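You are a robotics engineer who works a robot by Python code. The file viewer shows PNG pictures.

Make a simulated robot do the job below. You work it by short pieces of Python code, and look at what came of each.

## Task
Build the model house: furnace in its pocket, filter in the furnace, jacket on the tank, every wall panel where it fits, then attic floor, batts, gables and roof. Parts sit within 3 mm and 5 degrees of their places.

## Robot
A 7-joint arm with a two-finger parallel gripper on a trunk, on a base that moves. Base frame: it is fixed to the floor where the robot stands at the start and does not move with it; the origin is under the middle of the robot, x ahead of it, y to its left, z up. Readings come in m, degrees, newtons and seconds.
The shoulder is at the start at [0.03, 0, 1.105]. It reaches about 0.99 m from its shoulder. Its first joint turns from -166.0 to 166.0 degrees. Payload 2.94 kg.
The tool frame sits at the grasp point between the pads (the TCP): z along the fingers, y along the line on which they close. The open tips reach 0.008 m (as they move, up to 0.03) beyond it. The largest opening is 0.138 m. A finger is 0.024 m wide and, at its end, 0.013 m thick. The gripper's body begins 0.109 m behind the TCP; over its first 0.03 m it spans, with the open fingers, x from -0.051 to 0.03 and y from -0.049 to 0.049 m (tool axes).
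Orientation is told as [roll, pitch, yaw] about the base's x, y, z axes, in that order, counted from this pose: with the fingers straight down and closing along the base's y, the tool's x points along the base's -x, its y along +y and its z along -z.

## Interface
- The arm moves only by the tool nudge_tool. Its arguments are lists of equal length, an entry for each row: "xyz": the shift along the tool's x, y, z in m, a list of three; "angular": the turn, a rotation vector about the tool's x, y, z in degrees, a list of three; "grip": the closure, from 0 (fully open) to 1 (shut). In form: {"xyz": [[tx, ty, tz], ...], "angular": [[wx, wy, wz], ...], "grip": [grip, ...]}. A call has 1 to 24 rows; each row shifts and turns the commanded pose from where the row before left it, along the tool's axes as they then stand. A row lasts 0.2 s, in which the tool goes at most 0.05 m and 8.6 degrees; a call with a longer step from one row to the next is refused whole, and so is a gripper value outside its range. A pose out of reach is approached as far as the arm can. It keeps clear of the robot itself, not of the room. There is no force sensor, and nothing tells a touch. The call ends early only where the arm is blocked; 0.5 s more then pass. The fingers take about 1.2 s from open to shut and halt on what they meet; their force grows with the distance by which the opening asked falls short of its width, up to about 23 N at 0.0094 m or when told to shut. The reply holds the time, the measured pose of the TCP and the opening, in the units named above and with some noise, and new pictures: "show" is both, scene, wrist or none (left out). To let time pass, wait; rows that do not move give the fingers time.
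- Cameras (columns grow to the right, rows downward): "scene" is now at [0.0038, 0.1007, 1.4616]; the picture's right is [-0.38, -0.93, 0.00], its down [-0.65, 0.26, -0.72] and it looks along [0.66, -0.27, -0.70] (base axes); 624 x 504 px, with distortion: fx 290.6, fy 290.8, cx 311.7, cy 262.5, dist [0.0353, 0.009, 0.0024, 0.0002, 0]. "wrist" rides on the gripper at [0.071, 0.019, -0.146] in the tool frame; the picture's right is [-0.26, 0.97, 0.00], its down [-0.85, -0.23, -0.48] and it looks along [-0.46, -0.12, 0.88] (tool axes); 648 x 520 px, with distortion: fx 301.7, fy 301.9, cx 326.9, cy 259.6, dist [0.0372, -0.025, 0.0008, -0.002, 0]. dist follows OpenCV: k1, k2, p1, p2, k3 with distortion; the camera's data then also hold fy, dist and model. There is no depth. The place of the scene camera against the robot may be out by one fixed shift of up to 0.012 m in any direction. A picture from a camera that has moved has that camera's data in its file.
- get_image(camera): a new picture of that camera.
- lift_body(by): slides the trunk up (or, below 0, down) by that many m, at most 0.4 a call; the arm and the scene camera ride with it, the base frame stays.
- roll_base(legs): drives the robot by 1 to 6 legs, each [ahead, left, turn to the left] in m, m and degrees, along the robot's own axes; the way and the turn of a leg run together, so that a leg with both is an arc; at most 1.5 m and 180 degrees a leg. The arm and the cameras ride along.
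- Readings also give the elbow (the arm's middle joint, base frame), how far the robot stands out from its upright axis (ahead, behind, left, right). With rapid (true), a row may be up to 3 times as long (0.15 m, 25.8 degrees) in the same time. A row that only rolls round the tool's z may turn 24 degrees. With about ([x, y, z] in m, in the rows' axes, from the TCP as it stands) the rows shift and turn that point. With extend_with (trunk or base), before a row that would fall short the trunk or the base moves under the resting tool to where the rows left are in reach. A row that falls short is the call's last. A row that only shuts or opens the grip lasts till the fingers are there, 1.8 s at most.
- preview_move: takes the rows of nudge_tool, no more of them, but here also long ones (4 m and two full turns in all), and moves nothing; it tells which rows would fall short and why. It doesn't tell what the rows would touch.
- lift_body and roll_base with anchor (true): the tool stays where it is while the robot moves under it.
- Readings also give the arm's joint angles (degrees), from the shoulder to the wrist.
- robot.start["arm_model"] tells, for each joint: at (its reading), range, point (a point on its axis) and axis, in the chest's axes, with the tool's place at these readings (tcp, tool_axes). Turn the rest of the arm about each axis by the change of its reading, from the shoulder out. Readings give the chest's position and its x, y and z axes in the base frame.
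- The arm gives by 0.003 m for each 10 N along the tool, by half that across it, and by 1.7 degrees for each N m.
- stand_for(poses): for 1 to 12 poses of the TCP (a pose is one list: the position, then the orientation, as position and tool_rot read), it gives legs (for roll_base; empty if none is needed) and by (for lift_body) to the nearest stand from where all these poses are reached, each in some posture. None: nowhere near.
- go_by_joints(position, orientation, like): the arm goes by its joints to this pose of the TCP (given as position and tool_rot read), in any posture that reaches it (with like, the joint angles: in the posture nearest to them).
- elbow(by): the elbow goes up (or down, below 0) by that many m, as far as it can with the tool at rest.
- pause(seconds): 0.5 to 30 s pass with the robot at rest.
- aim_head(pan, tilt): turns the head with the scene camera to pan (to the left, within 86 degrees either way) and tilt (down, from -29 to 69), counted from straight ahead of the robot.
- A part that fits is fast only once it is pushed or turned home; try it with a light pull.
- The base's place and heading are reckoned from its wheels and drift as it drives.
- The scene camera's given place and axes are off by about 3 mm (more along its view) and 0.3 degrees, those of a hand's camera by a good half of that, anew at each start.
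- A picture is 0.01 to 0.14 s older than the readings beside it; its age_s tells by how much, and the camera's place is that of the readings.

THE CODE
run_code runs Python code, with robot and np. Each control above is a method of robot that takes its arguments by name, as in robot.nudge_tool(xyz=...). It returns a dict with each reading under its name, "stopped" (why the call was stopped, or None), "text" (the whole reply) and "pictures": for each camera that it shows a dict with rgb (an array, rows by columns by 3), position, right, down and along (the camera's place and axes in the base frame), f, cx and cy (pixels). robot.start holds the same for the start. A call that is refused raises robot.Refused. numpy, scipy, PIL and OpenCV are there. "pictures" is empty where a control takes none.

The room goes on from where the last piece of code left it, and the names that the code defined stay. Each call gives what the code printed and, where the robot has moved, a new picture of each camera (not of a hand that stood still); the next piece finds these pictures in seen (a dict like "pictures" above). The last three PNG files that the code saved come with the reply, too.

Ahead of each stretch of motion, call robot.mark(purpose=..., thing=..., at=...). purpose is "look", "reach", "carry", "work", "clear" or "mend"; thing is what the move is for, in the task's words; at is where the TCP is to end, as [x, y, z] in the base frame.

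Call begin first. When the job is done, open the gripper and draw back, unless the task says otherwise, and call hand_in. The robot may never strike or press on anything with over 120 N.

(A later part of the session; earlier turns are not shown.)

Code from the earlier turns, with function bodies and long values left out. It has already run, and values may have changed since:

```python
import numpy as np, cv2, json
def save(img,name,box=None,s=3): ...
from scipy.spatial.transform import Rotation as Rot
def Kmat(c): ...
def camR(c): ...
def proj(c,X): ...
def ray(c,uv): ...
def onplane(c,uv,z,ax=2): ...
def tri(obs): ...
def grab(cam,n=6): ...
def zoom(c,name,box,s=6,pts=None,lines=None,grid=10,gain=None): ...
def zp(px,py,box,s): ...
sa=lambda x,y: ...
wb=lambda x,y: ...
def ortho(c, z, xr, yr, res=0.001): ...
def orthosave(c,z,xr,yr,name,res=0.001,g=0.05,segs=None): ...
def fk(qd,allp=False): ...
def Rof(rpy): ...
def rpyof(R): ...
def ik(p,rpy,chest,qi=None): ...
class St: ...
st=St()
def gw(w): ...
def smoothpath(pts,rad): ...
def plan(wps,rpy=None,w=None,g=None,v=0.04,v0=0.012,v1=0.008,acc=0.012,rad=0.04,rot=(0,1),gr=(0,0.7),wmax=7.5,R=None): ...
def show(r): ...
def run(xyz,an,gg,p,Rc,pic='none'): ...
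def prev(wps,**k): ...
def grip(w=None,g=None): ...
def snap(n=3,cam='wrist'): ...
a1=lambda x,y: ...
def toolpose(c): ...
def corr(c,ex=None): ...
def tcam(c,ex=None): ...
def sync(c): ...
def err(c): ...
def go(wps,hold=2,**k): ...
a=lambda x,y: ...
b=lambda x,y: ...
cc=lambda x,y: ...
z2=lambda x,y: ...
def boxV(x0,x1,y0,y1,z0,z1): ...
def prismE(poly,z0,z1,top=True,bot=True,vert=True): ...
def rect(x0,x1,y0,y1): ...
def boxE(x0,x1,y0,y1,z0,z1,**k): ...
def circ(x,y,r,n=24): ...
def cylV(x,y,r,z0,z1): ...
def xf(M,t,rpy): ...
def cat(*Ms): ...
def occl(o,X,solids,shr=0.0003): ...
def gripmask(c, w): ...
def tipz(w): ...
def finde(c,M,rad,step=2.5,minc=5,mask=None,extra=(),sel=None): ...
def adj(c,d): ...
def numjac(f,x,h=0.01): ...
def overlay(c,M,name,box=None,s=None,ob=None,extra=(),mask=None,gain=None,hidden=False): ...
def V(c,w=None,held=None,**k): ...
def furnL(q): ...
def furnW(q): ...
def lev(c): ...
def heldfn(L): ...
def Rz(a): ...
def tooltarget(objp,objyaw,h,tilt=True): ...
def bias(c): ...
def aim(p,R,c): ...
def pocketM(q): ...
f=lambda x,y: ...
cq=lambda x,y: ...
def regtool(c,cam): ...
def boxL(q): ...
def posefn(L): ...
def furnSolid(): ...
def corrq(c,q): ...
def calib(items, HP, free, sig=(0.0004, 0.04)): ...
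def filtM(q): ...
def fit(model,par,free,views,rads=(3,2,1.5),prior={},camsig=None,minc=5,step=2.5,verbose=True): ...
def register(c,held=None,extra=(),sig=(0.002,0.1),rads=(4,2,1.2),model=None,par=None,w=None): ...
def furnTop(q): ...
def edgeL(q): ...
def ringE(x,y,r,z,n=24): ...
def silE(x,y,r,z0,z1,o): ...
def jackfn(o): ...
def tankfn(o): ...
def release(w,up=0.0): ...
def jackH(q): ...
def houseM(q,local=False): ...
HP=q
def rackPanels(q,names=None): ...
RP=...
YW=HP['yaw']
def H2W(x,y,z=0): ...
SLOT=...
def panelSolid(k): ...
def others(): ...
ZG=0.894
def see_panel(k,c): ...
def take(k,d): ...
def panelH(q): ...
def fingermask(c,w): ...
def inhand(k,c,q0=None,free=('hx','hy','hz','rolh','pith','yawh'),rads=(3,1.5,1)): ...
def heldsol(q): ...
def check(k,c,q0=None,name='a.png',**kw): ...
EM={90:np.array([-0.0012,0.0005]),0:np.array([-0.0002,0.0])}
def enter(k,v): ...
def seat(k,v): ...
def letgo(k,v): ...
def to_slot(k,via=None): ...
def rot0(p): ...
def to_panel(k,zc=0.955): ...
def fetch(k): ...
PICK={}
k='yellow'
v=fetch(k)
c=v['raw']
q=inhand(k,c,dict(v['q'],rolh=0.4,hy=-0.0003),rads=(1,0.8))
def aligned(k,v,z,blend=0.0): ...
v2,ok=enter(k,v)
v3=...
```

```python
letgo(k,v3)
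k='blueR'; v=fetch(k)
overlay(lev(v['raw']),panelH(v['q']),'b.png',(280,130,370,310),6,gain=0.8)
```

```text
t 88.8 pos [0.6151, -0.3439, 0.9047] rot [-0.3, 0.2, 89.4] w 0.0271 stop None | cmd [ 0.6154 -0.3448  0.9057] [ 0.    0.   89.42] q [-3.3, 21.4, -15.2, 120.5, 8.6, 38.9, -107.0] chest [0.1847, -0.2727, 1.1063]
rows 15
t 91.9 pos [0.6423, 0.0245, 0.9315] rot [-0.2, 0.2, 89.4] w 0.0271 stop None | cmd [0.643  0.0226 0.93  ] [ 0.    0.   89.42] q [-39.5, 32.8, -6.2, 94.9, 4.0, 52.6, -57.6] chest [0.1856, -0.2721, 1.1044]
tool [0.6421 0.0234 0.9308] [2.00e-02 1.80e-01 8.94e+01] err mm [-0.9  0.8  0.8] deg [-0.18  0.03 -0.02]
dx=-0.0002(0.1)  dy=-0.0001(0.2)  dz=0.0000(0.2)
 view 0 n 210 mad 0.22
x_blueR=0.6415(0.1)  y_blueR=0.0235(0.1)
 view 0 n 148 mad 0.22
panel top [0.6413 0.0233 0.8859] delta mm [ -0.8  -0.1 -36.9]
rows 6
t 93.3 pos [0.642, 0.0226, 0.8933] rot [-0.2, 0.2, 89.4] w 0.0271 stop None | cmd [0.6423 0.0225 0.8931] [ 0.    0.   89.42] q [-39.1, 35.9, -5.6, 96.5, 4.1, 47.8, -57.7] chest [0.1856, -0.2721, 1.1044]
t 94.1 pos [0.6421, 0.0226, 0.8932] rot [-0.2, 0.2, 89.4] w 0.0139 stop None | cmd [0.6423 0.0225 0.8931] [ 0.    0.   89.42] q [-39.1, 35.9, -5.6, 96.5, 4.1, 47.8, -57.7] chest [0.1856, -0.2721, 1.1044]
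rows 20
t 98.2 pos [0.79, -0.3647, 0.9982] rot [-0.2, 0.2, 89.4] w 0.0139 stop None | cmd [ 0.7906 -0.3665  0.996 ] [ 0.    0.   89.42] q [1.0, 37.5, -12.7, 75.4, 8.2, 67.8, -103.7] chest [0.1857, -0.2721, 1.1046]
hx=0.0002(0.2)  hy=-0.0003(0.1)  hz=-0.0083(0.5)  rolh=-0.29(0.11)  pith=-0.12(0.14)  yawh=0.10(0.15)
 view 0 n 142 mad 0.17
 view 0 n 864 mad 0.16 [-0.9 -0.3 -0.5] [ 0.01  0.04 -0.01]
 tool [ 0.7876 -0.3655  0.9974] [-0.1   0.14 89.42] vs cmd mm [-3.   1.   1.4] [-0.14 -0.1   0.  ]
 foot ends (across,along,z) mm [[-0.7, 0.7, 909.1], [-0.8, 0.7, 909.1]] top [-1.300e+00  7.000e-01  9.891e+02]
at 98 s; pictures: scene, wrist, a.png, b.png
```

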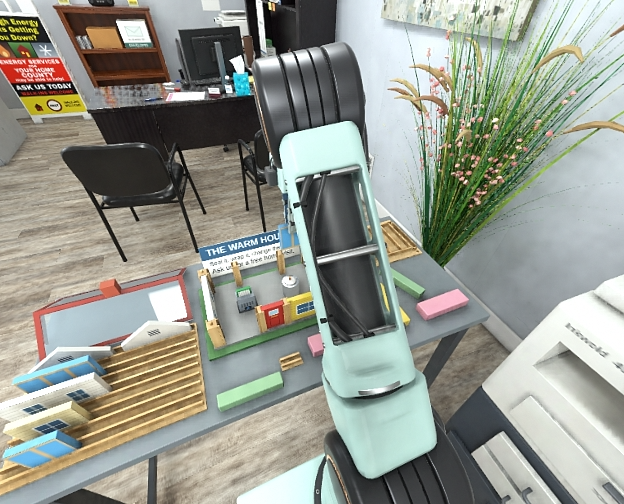

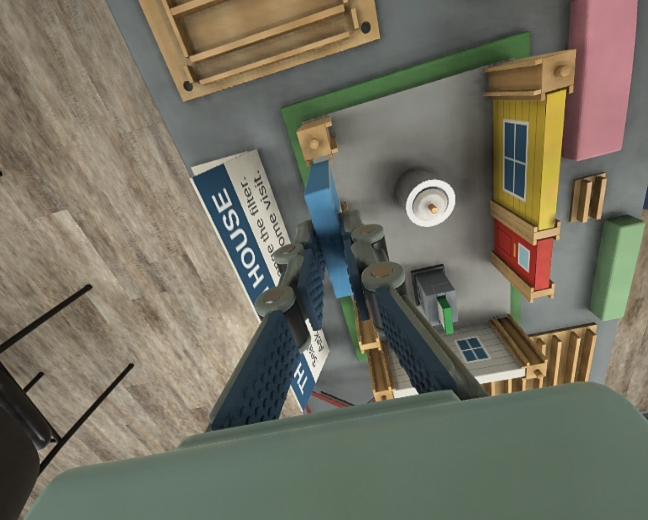

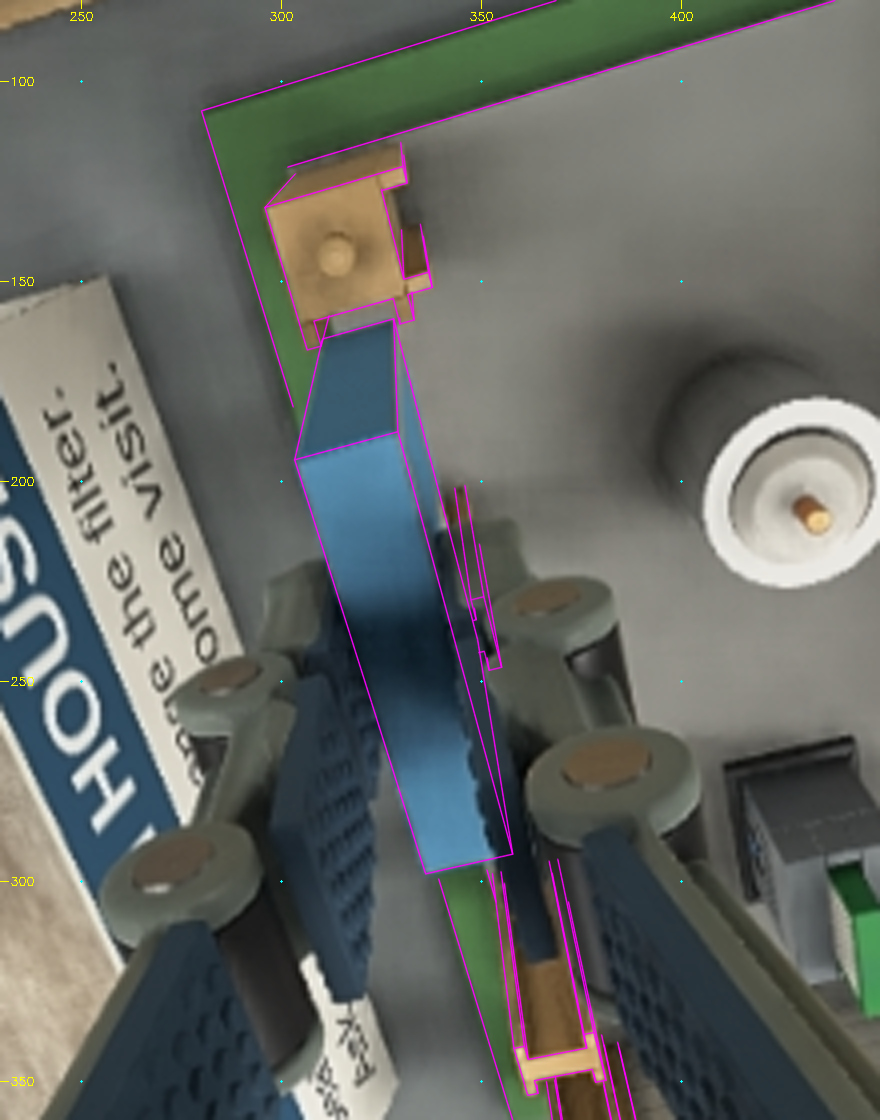

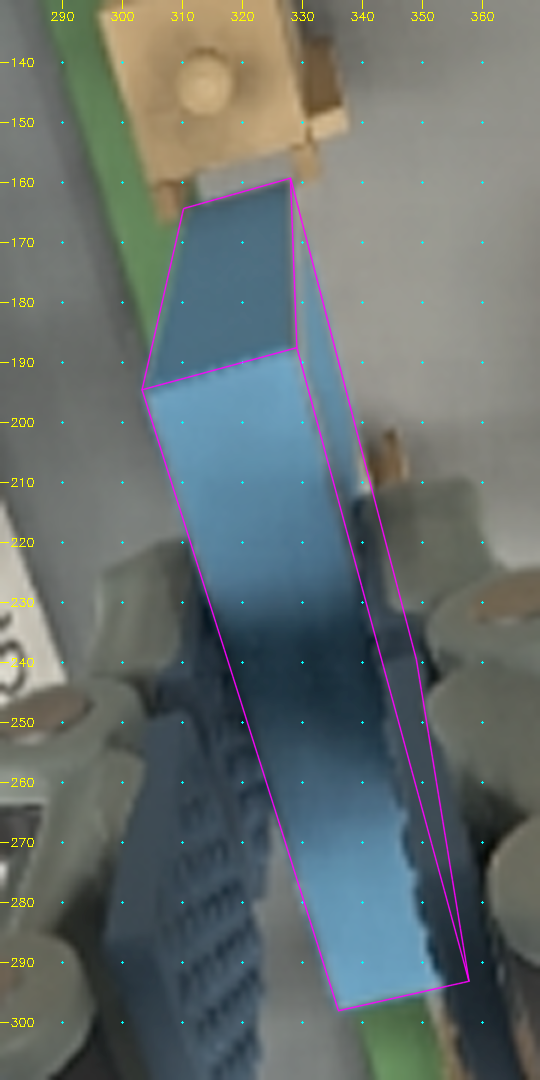

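```python
def footoff(k,v):
    x,y,a_=SLOT[k]; return (v['foot']-H2W(x,y))[:2]
def insert(k,v):
    o=footoff(k,v); em=EM[90 if abs(rpyof(st.R)[2])>45 else 0]
    if np.abs(o).max()>0.0005 or np.abs(v['e'][:2]-em).max()>0.001:
        p,R=aligned(k,v,HP['zt']+0.0035,0.25)
        go([p],R=R,v=0.003,v0=0.003,v1=0.002,acc=0.001,hold=2); v=check(k,snap(2),dict(v['q']),name=None,free=('hx','hz','pith'),rads=(2,1.2)); o=footoff(k,v)
        if np.abs(o).max()>0.0013: print('off',o); return v,False
    p,R=aligned(k,v,HP['zt']-0.0045,0.0); dxy=np.where(np.abs(o)>0.00035,-0.65*o,0)
    mid=st.p+[dxy[0],dxy[1],-max(v['foot'][2]-HP['zt']-0.002,0.0005)]; end=np.r_[mid[:2],p[2]]
    xyz,an,gg,pe,Re=plan([mid],R=R,v=0.003,v0=0.003,v1=0.003,acc=0.001)
    n=3; step=(Re.T@(end-pe)/n).tolist(); xyz+=[step]*n+[[0,0,0]]; an+=[[0,0,0]]*(n+1); gg+=[gg[-1]]*(n+1)
    run(xyz,an,gg,end,Re); v2=check(k,snap(2),dict(v['q']),free=('hx','hz','pith'),rads=(2,1.2))
    ok=v2['foot'][2]<HP['zt']-0.002 and v2['e'][2]-v['e'][2]<0.002 and abs(v2['q']['hz']-v['q']['hz'])<0.0015 and abs(v2['q']['pith']-v['q']['pith'])<0.4
    print('entered',ok)
    if not ok: return v2,False
    v3=seat(k,v2); return v3,v3['ok']
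v3,ok=insert(k,v); print(ok)
```

```text
rows 5
t 99.3 pos [0.7902, -0.3657, 0.9906] rot [-0.2, 0.2, 89.4] w 0.0139 stop None | cmd [ 0.791  -0.367   0.9882] [ 0.    0.   89.42] q [0.1, 38.4, -14.3, 75.7, 9.4, 67.0, -104.6] chest [0.1857, -0.2721, 1.1048]
hx=0.0002(0.2)  hz=-0.0085(0.4)  pith=-0.17(0.14)
 view 0 n 139 mad 0.20
 view 0 n 860 mad 0.17 [-1.9 -0.4 -0.4] [ 0.03  0.02 -0.01]
 tool [ 0.789  -0.3664  0.9894] [-6.000e-02  1.600e-01  8.941e+01] vs cmd mm [-2.   0.7  1.1] [-0.16 -0.05 -0.01]
 foot ends (across,along,z) mm [[0.6, -0.1, 900.9], [0.5, -0.1, 900.9]] top [ 1.000e-01 -1.000e-01  9.809e+02]
t 100.4 pos [0.7905, -0.3661, 0.9828] rot [-0.2, 0.2, 89.4] w 0.0139 stop None | cmd [ 0.7906 -0.367   0.9807] [ 0.    0.   89.42] q [0.2, 38.8, -14.2, 76.1, 9.5, 66.1, -104.6] chest [0.1857, -0.2721, 1.1048]
hx=0.0002(0.2)  hz=-0.0084(0.4)  pith=-0.16(0.14)
 view 0 n 140 mad 0.18
 view 0 n 901 mad 0.17 [-1.6 -0.4  0.3] [ 0.    0.07 -0.03]
 tool [ 0.7894 -0.3665  0.9823] [-8.000e-02  1.400e-01  8.942e+01] vs cmd mm [-1.3  0.5  1.6] [-0.14 -0.08  0.  ]
 foot ends (across,along,z) mm [[1.0, -0.3, 893.8], [0.9, -0.3, 893.9]] top [ 4.000e-01 -3.000e-01  9.738e+02]
entered True
rows 12
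t 102.9 pos [0.7894, -0.3666, 0.906] rot [-0.2, 0.2, 89.4] w 0.0139 stop None | cmd [ 0.7904 -0.3668  0.9039] [ 0.    0.   89.42] q [1.1, 43.9, -12.5, 80.3, 10.1, 56.8, -105.2] chest [0.1855, -0.272, 1.1048]
hx=-0.0005(0.2)  hz=-0.0078(0.4)
 view 0 n 66 mad 0.16
 view 0 n 1057 mad 0.20 [-0.6  0.2 -0.8] [0.01 0.13 0.08]
 tool [ 0.7889 -0.3668  0.9055] [-1.000e-02  1.500e-01  8.942e+01] vs cmd mm [-1.6  0.1  1.6] [-0.15 -0.   -0.  ]
top vs slot mm [-0.1 -1.2 -0.1]
True
at 103 s; pictures: scene, wrist, a.png, b.png
```

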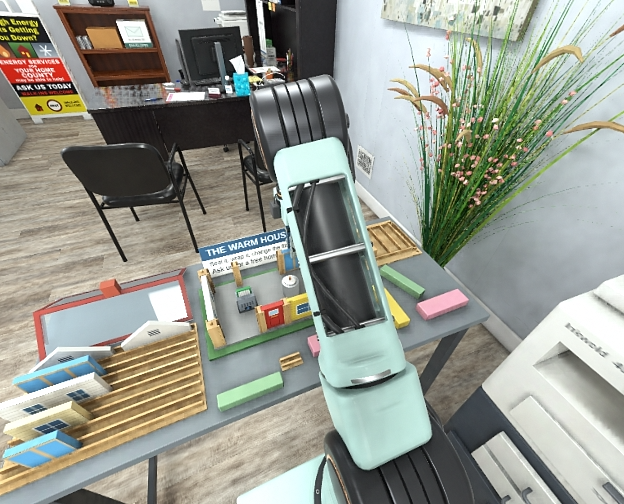

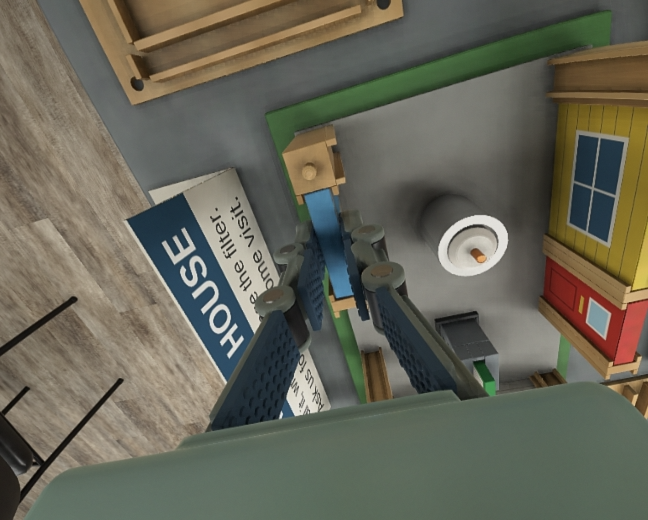

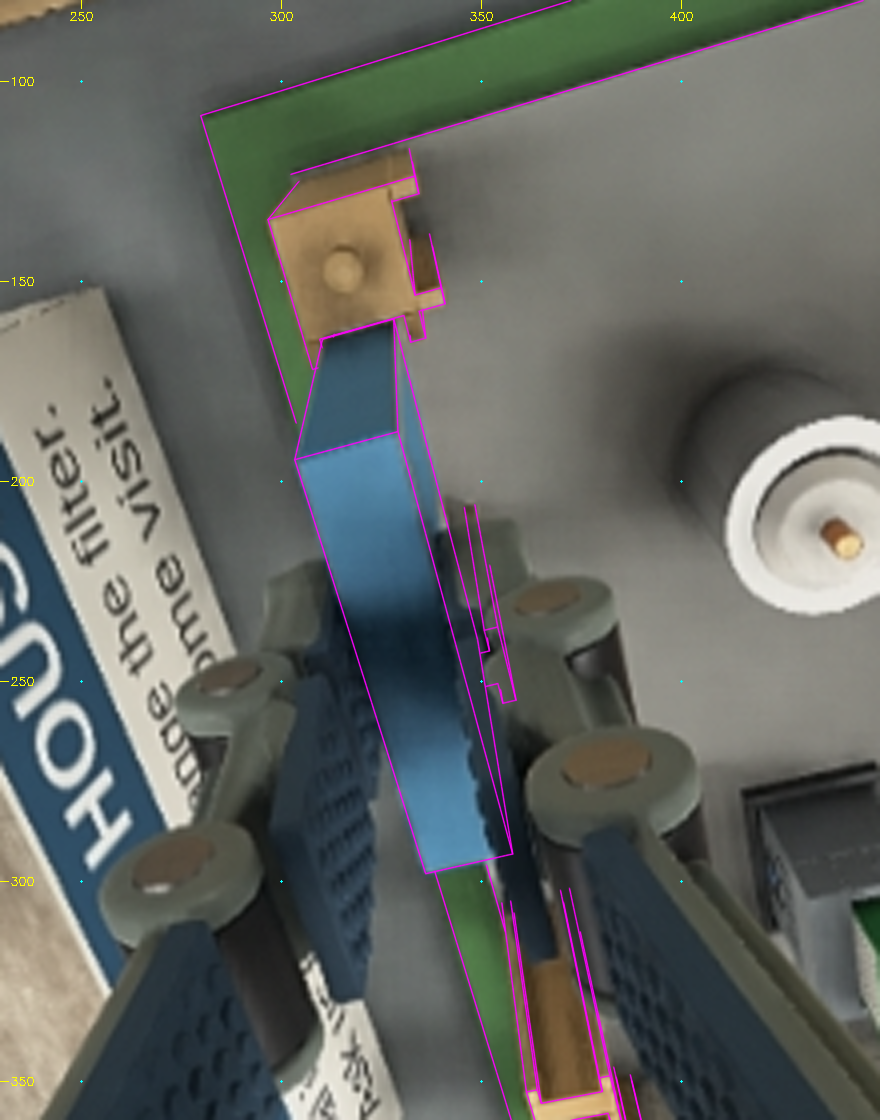

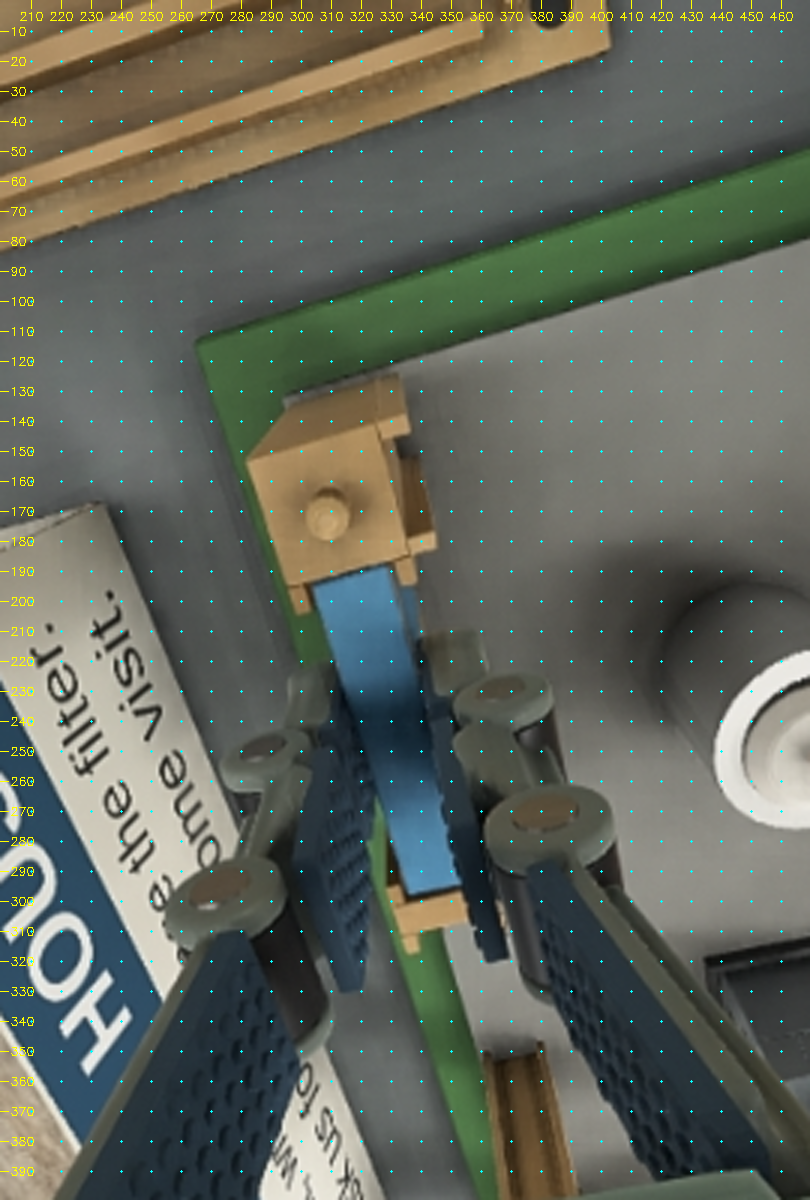

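```python
EM[90]=np.array([-0.0015,0.0004])
def insert(k,v,bl=0.65):
    o=footoff(k,v); em=EM[90 if abs(rpyof(st.R)[2])>45 else 0]
    if np.abs(o).max()>0.0014 or np.abs(v['e'][:2]-em).max()>0.0014:
        p,R=aligned(k,v,HP['zt']+0.0035,bl)
        go([p],R=R,v=0.003,v0=0.003,v1=0.002,acc=0.001,hold=2); v=check(k,snap(2),dict(v['q']),name=None,free=('hx','hz','pith'),rads=(2,1.2)); o=footoff(k,v)
        if np.abs(o).max()>0.0014: print('off',o); return v,False
    p,R=aligned(k,v,HP['zt']-0.0045,bl)
    mid=np.r_[p[:2],st.p[2]-max(v['foot'][2]-HP['zt']-0.003,0.0005)]
    xyz,an,gg,pe,Re=plan([mid],R=R,v=0.003,v0=0.003,v1=0.003,acc=0.001)
    n=3; step=(Re.T@(p-pe)/n).tolist(); xyz+=[step]*n+[[0,0,0]]; an+=[[0,0,0]]*(n+1); gg+=[gg[-1]]*(n+1)
    run(xyz,an,gg,p,Re); v2=check(k,snap(2),dict(v['q']),free=('hx','hz','pith'),rads=(2,1.2))
    ok=v2['foot'][2]<HP['zt']-0.002 and v2['e'][2]-v['e'][2]<0.002 and abs(v2['q']['hz']-v['q']['hz'])<0.0015 and abs(v2['q']['pith']-v['q']['pith'])<0.4
    print('entered',ok)
    if not ok: return v2,False
    v3=seat(k,v2); return v3,v3['ok']
letgo(k,v3)
k='blueL'; v=fetch(k)
overlay(lev(v['raw']),panelH(v['q']),'b.png',(280,130,370,310),6,gain=0.8)
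```

```text
t 103.5 pos [0.79, -0.3662, 0.9052] rot [-0.2, 0.2, 89.4] w 0.0273 stop None | cmd [ 0.7904 -0.3668  0.9039] [ 0.    0.   89.42] q [1.2, 44.1, -12.4, 80.3, 10.1, 56.7, -105.2] chest [0.1856, -0.272, 1.1048]
rows 20
t 107.6 pos [0.508, 0.1974, 0.9317] rot [-0.2, 0.2, 89.4] w 0.0273 stop None | cmd [0.5077 0.1962 0.93  ] [ 0.    0.   89.42] q [-61.8, 37.6, -5.3, 86.5, 3.7, 56.3, -33.9] chest [0.1847, -0.2735, 1.1055]
tool [0.5076 0.197  0.9319] [-7.000e-02  2.600e-01  8.943e+01] err mm [-0.1  0.8  1.9] deg [-0.27 -0.06  0.01]
dx=-0.0003(0.1)  dy=0.0000(0.1)  dz=0.0008(0.2)
 view 0 n 444 mad 0.39
x_blueL=0.5057(0.1)  y_blueL=0.1964(0.1)
 view 0 n 133 mad 0.47
panel top [0.5054 0.1964 0.8867] delta mm [ -2.2  -0.6 -37.2]
rows 6
t 108.9 pos [0.5065, 0.1967, 0.8932] rot [-0.2, 0.2, 89.4] w 0.0273 stop None | cmd [0.5059 0.1958 0.8928] [ 0.    0.   89.42] q [-61.6, 40.5, -4.7, 88.2, 3.7, 51.5, -33.7] chest [0.1848, -0.2734, 1.1055]
t 109.7 pos [0.506, 0.1967, 0.8931] rot [-0.2, 0.2, 89.4] w 0.0143 stop None | cmd [0.5059 0.1958 0.8928] [ 0.    0.   89.42] q [-61.6, 40.4, -4.7, 88.4, 3.7, 51.4, -33.7] chest [0.1847, -0.2735, 1.1055]
rows 21
t 114.0 pos [0.7949, -0.1574, 0.998] rot [-0.2, 0.2, 89.4] w 0.0143 stop None | cmd [ 0.7929 -0.1585  0.996 ] [ 0.    0.   89.42] q [-18.3, 39.1, -11.5, 72.4, 7.5, 69.2, -82.8] chest [0.1847, -0.2731, 1.1039]
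hx=0.0008(0.2)  hy=-0.0001(0.1)  hz=-0.0079(0.6)  rolh=-0.28(0.11)  pith=-0.11(0.14)  yawh=0.26(0.14)
 view 0 n 143 mad 0.20
 view 0 n 551 mad 0.16 [-0.2 -0.3 -0.8] [ 0.11 -0.03 -0.03]
 tool [ 0.7931 -0.1583  0.9979] [1.000e-02 2.000e-01 8.945e+01] vs cmd mm [0.2 0.1 1.9] [-0.2   0.01  0.03]
 foot ends (across,along,z) mm [[2.3, 0.4, 910.0], [2.0, 0.4, 909.9]] top [1.800e+00 5.000e-01 9.899e+02]
at 114 s; pictures: scene, wrist, a.png, b.png
```

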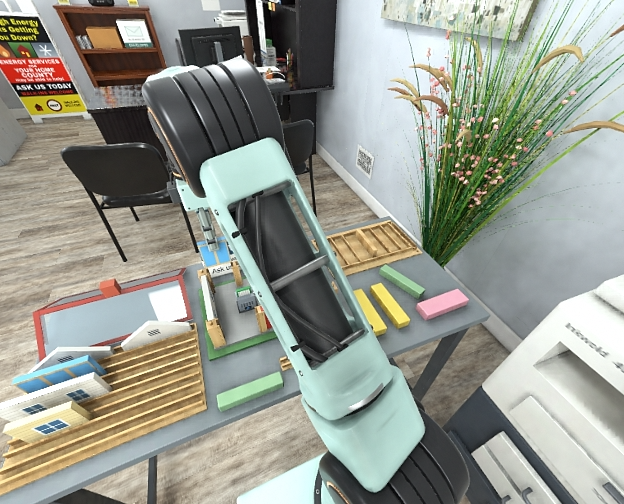

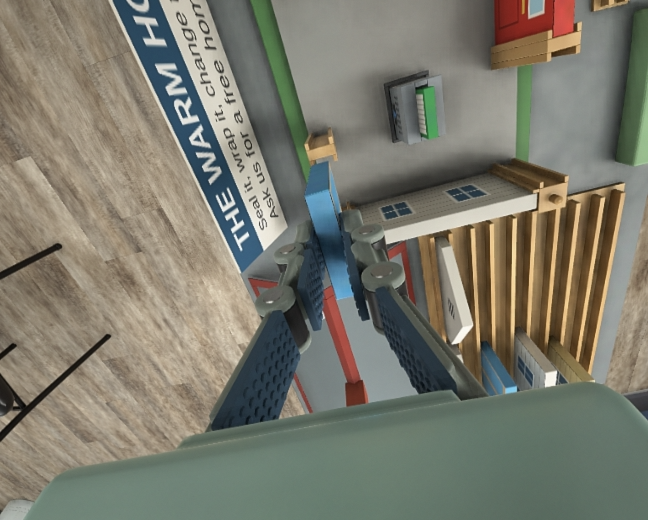

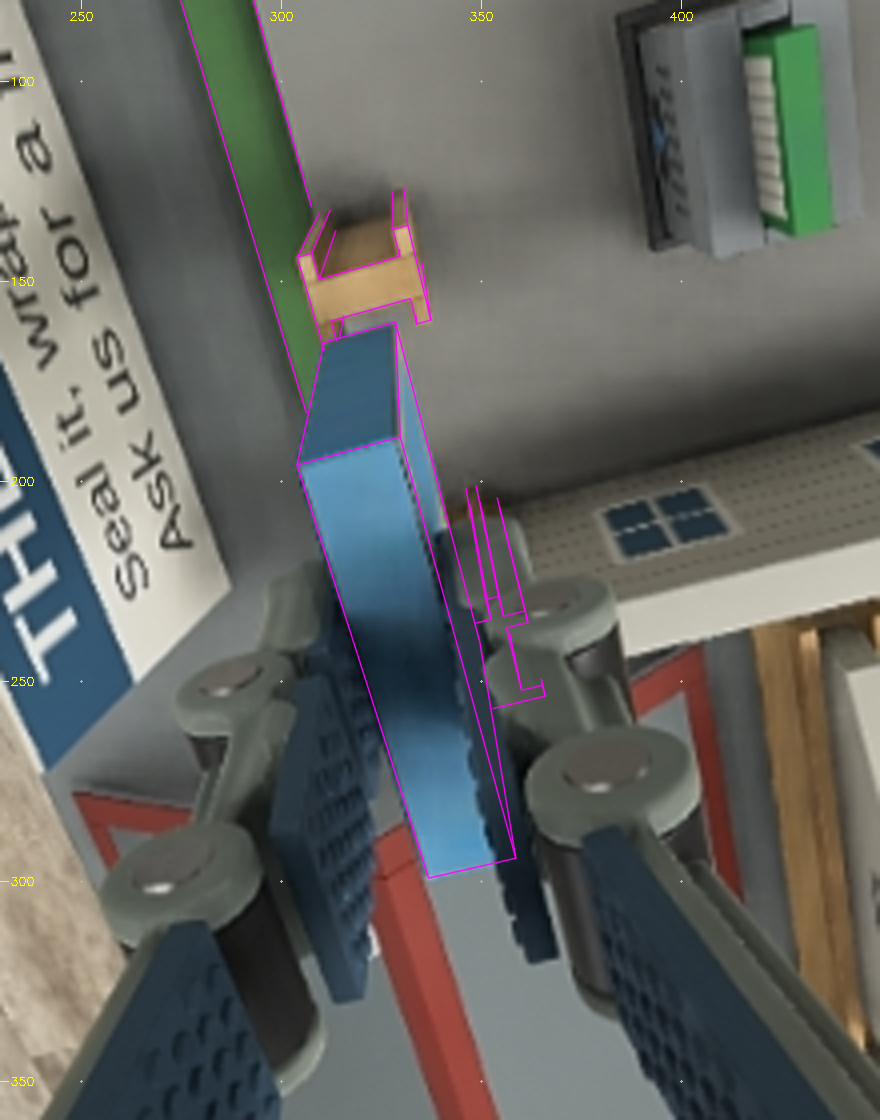

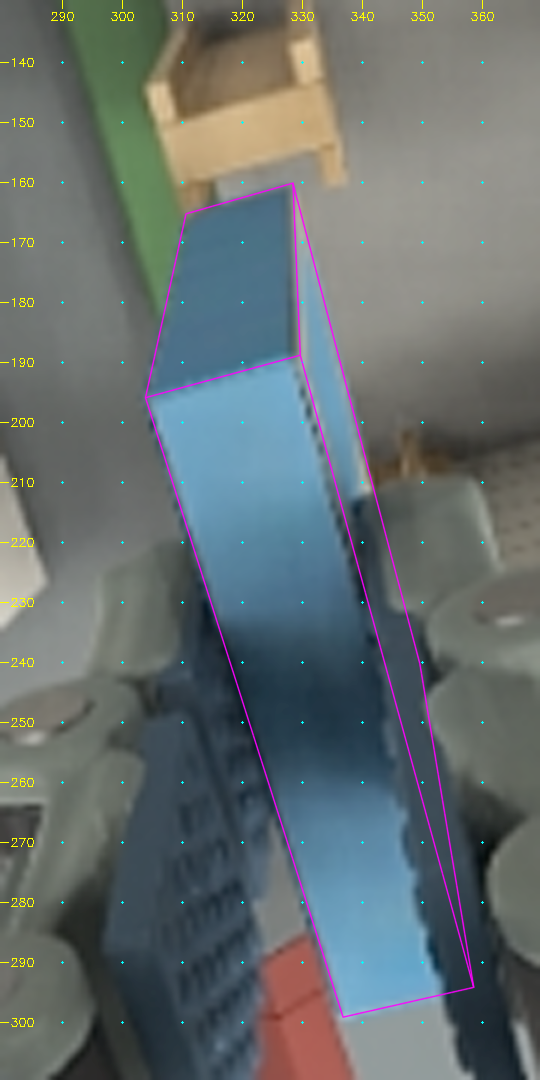

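```python
v3,ok=insert(k,v,0.45); print(ok)
```

```text
rows 6
t 115.3 pos [0.7914, -0.1567, 0.9905] rot [-0.2, 0.2, 89.4] w 0.0143 stop None | cmd [ 0.7915 -0.159   0.9874] [ 0.    0.   89.42] q [-18.4, 39.2, -11.3, 73.8, 7.5, 67.7, -82.7] chest [0.1846, -0.2731, 1.1039]
hx=0.0008(0.1)  hz=-0.0079(0.4)  pith=-0.13(0.13)
 view 0 n 144 mad 0.17
 view 0 n 559 mad 0.16 [-0.3  0.3  0.2] [ 0.08 -0.04  0.05]
 tool [ 0.7906 -0.1575  0.989 ] [-4.000e-02  1.400e-01  8.945e+01] vs cmd mm [-0.9  1.5  1.6] [-0.14 -0.04  0.03]
 foot ends (across,along,z) mm [[-0.1, 1.3, 901.1], [-0.4, 1.3, 901.1]] top [-7.000e-01  1.300e+00  9.811e+02]
t 116.5 pos [0.7919, -0.1592, 0.9801] rot [-0.2, 0.2, 89.4] w 0.0143 stop None | cmd [ 0.792  -0.1598  0.9796] [ 0.    0.   89.42] q [-18.2, 39.7, -11.2, 74.4, 7.6, 66.6, -82.9] chest [0.1848, -0.273, 1.1039]
hx=0.0008(0.1)  hz=-0.0079(0.4)  pith=-0.12(0.13)
 view 0 n 141 mad 0.20
 view 0 n 579 mad 0.14 [-1.5 -0.8 -1.4] [ 0.05  0.08 -0.02]
 tool [ 0.7913 -0.1588  0.9797] [-4.000e-02  1.300e-01  8.944e+01] vs cmd mm [-0.7  1.   0. ] [-0.13 -0.04  0.02]
 foot ends (across,along,z) mm [[0.6, 0.0, 891.8], [0.3, 0.0, 891.8]] top [  0.    0.  971.8]
entered True
rows 11
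t 118.7 pos [0.7922, -0.1581, 0.9056] rot [-0.2, 0.2, 89.4] w 0.0143 stop None | cmd [ 0.792  -0.1598  0.9049] [ 0.    0.   89.42] q [-18.5, 44.7, -11.2, 78.7, 9.1, 57.4, -84.0] chest [0.1848, -0.2735, 1.1043]
hx=0.0009(0.2)  hz=-0.0078(0.4)
 view 0 n 64 mad 0.22
 view 0 n 756 mad 0.11 [-0.9 -0.4 -0.6] [-0.05  0.03  0.06]
 tool [ 0.7906 -0.1586  0.9046] [3.000e-02 2.000e-01 8.944e+01] vs cmd mm [-1.4  1.2 -0.2] [-0.2   0.03  0.02]
top vs slot mm [-0.7  0.3 -1. ]
True
at 119 s; pictures: scene, wrist, a.png, b.png
```

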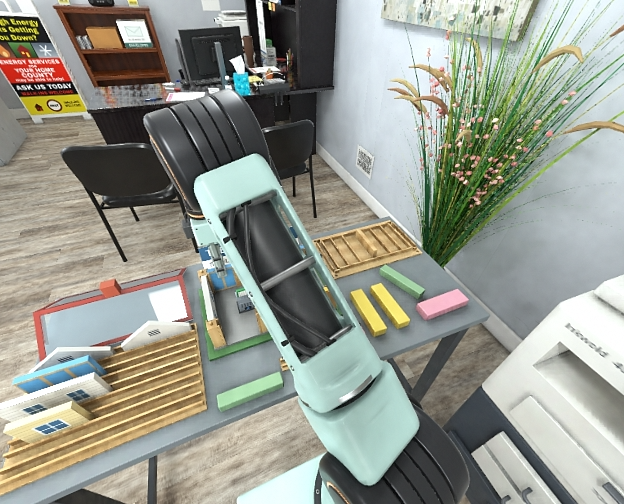

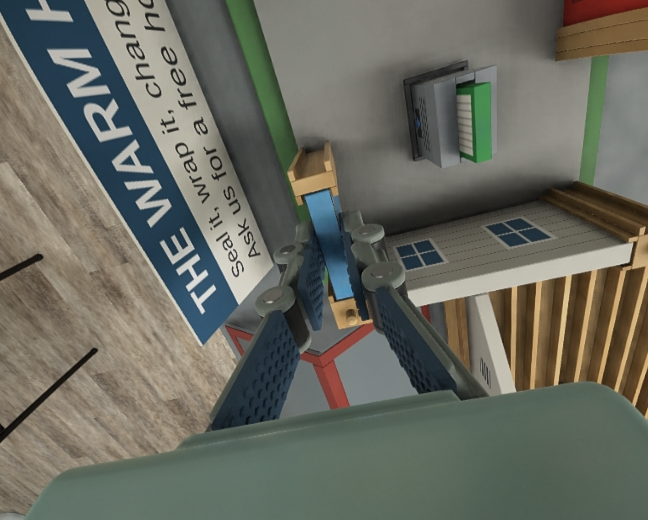

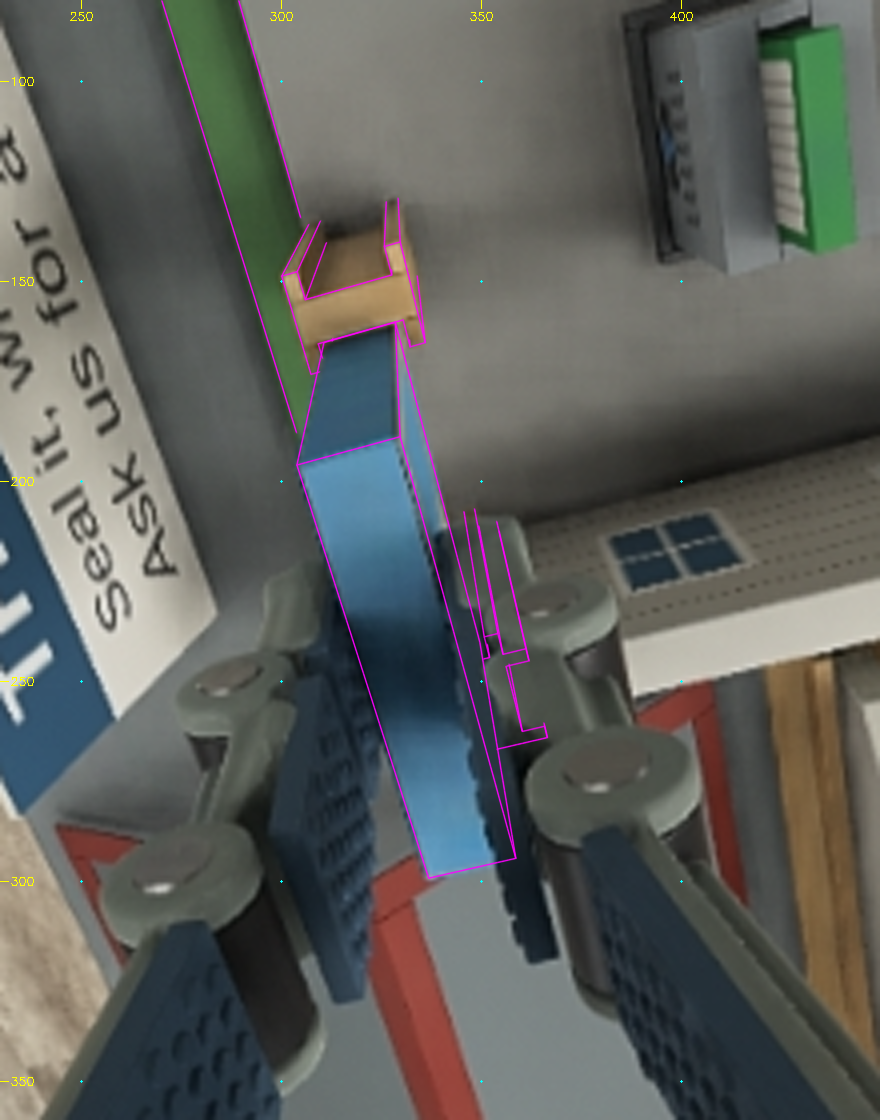

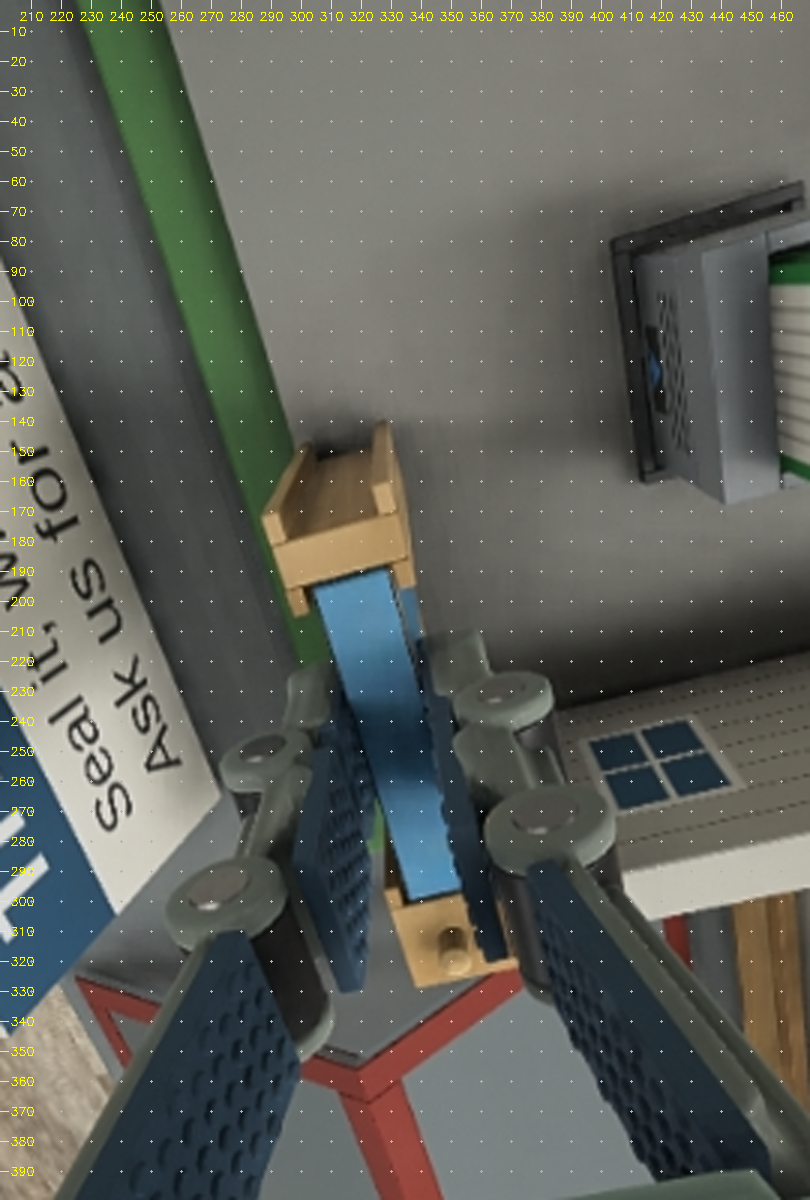

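```python
EM[90]=np.array([-0.0014,0.0006])
letgo(k,v3)
k='pale'; v=fetch(k)
overlay(lev(v['raw']),panelH(v['q']),'b.png',(275,115,375,325),6,gain=0.8)
```

```text
t 119.3 pos [0.7922, -0.1582, 0.9056] rot [-0.2, 0.2, 89.4] w 0.0268 stop None | cmd [ 0.792  -0.1598  0.9049] [ 0.    0.   89.42] q [-18.4, 44.8, -11.2, 78.7, 9.2, 57.4, -84.0] chest [0.1848, -0.2735, 1.1043]
rows 16
t 122.7 pos [0.5538, 0.1956, 0.9301] rot [-0.2, 0.2, 89.4] w 0.0271 stop None | cmd [0.5529 0.1953 0.93  ] [ 0.    0.   89.42] q [-59.0, 41.2, -7.3, 80.3, 5.4, 59.0, -38.7] chest [0.1848, -0.2735, 1.1044]
tool [0.5531 0.1958 0.9298] [-0.1   0.24 89.46] err mm [ 0.2  0.5 -0.2] deg [-0.24 -0.09  0.04]
dx=0.0009(0.1)  dy=0.0007(0.1)  dz=0.0002(0.2)
 view 0 n 339 mad 0.34
x_pale=0.5513(0.1)  y_pale=0.1957(0.1)
 view 0 n 168 mad 0.25
panel top [0.5522 0.1964 0.886 ] delta mm [ -0.9   0.7 -35.8]
rows 5
t 123.9 pos [0.5505, 0.1983, 0.8946] rot [-0.2, 0.2, 89.4] w 0.0271 stop None | cmd [0.5522 0.1958 0.8942] [ 0.    0.   89.42] q [-58.9, 44.1, -6.7, 81.4, 5.5, 55.0, -38.6] chest [0.1849, -0.2734, 1.1044]
t 124.6 pos [0.5504, 0.1984, 0.8946] rot [-0.1, 0.2, 89.3] w 0.0142 stop None | cmd [0.5522 0.1958 0.8942] [ 0.    0.   89.42] q [-58.9, 44.1, -6.7, 81.3, 5.5, 55.0, -38.6] chest [0.1848, -0.2735, 1.1044]
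rows 19
t 128.5 pos [0.6172, -0.1668, 0.9972] rot [-0.2, 0.2, 89.3] w 0.0142 stop None | cmd [ 0.6176 -0.1694  0.996 ] [ 0.    0.   89.42] q [-30.4, 13.4, -17.6, 113.2, 4.7, 54.1, -79.0] chest [0.1843, -0.2737, 1.1045]
hx=-0.0013(0.1)  hy=-0.0003(0.1)  hz=-0.0087(0.4)  rolh=-0.40(0.11)  pith=-0.18(0.14)  yawh=-0.44(0.10)
 view 0 n 189 mad 0.21
 view 0 n 848 mad 0.16 [-0.6  0.5 -0.1] [-0.01  0.    0.04]
 tool [ 0.6165 -0.168   0.9967] [-4.000e-02  2.000e-01  8.948e+01] vs cmd mm [-1.1  1.4  0.7] [-0.2  -0.04  0.06]
 foot ends (across,along,z) mm [[0.8, -0.6, 908.0], [1.5, -0.6, 908.0]] top [ 5.00e-01 -6.00e-01  9.88e+02]
at 129 s; pictures: scene, wrist, a.png, b.png
```

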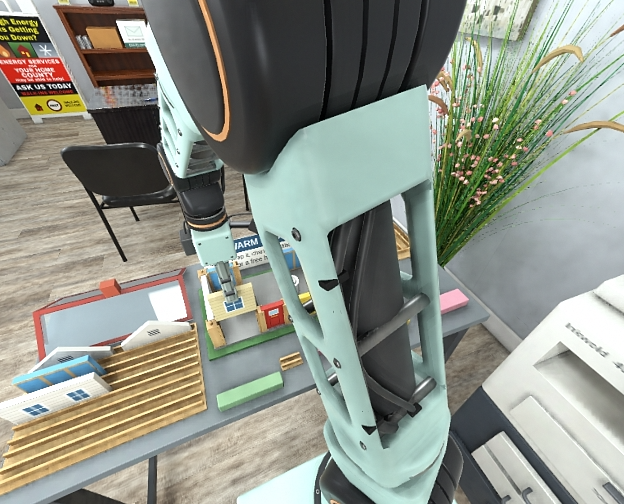

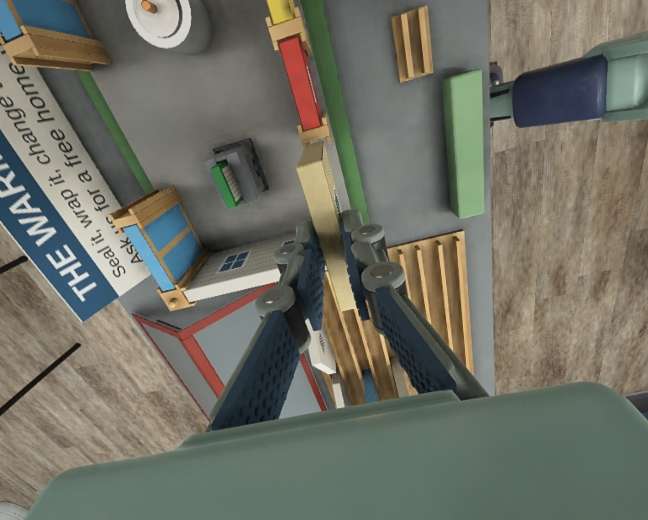

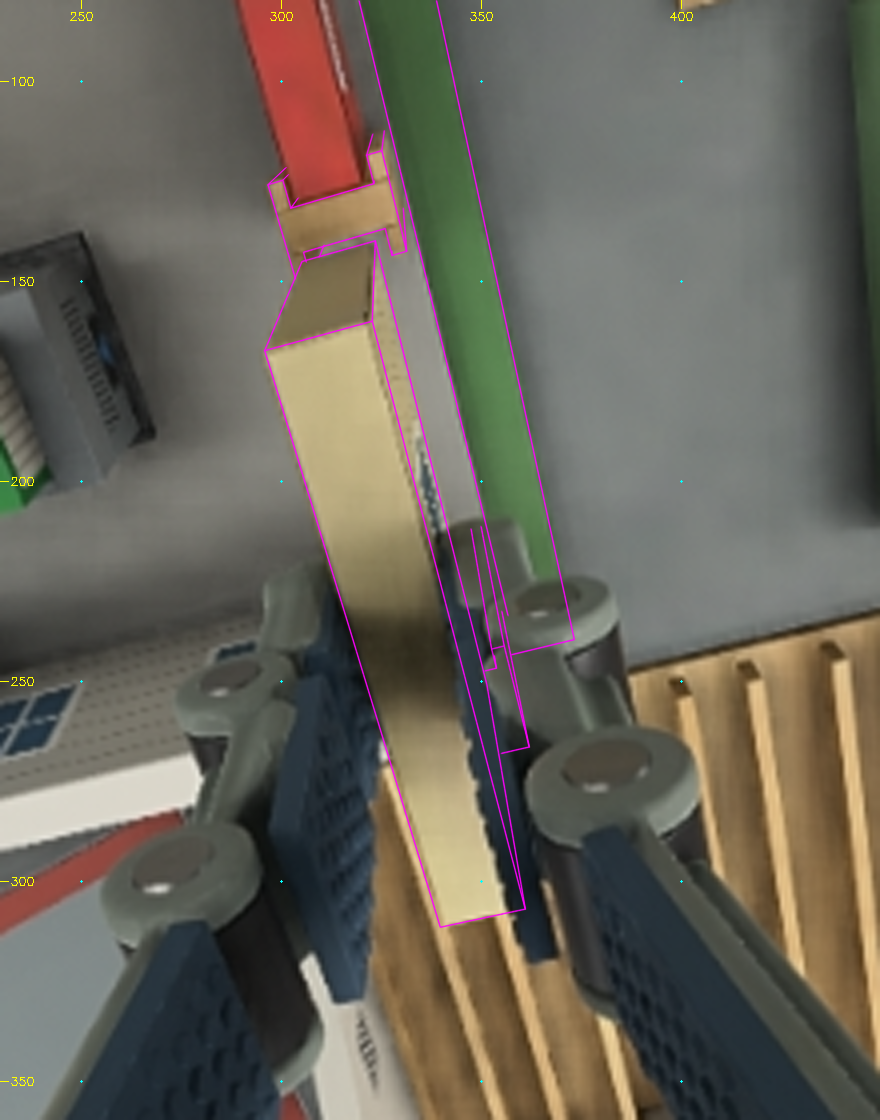

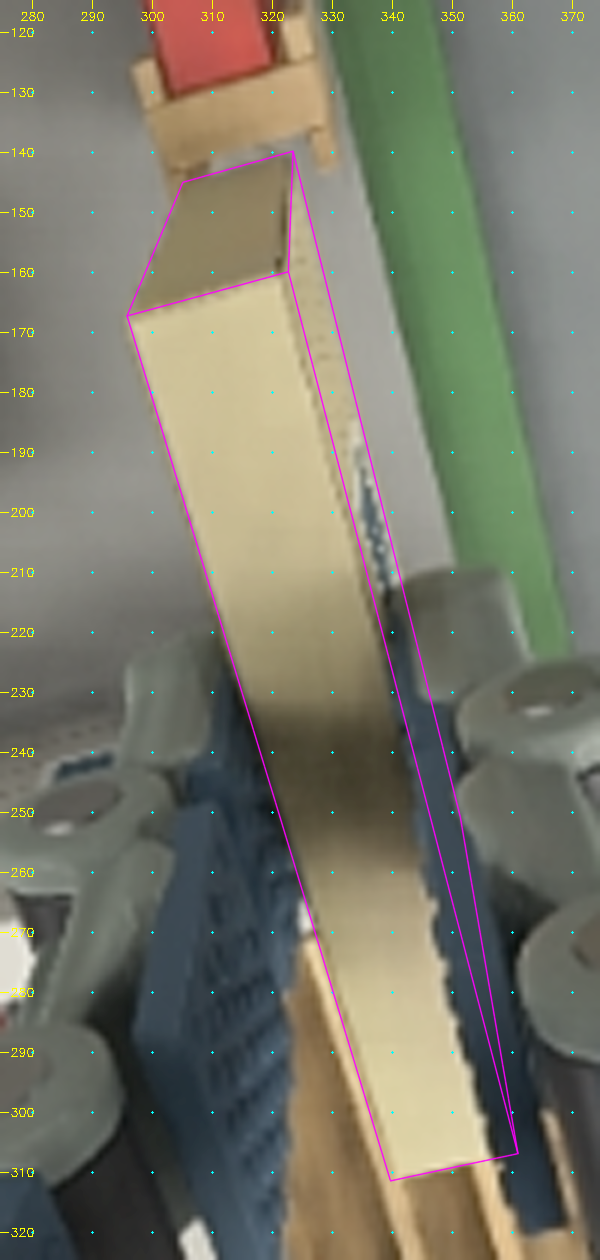

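```python
v3,ok=insert(k,v,0.5); print(ok)
```

```text
t 130.0 pos [0.6173, -0.167, 0.9816] rot [-0.1, 0.2, 89.3] w 0.0142 stop None | cmd [ 0.6166 -0.1684  0.9813] [ 0.    0.   89.73] q [-30.2, 14.7, -17.3, 114.4, 5.2, 51.7, -79.3] chest [0.1843, -0.2737, 1.1045]
hx=-0.0013(0.1)  hz=-0.0090(0.3)  pith=-0.22(0.13)
 view 0 n 187 mad 0.27
 view 0 n 861 mad 0.18 [-0.7  1.1 -0.2] [ 0.01 -0.06 -0.01]
 tool [ 0.6157 -0.1673  0.9814] [2.00e-02 2.10e-01 8.95e+01] vs cmd mm [-0.9  1.1  0.1] [-0.21  0.02 -0.23]
 foot ends (across,along,z) mm [[-0.0, 0.2, 892.5], [0.5, 0.2, 892.5]] top [-3.000e-01  2.000e-01  9.725e+02]
entered True
rows 12
t 132.5 pos [0.6181, -0.1674, 0.906] rot [-0.1, 0.2, 89.3] w 0.0142 stop None | cmd [ 0.6168 -0.1685  0.9059] [ 0.    0.   89.73] q [-29.6, 22.7, -17.0, 118.3, 9.8, 40.2, -83.1] chest [0.1858, -0.2734, 1.1048]
hx=-0.0011(0.1)  hz=-0.0092(0.3)
 view 0 n 103 mad 0.30
 view 0 n 726 mad 0.18 [-0.7  0.4 -0.2] [-0.01  0.02  0.1 ]
 tool [ 0.616  -0.1674  0.9063] [-1.000e-02  1.900e-01  8.948e+01] vs cmd mm [-0.8  1.1  0.4] [-0.19 -0.01 -0.24]
top vs slot mm [ 0.   0.3 -0.8]
True
at 133 s; pictures: scene, wrist, a.png, b.png
```

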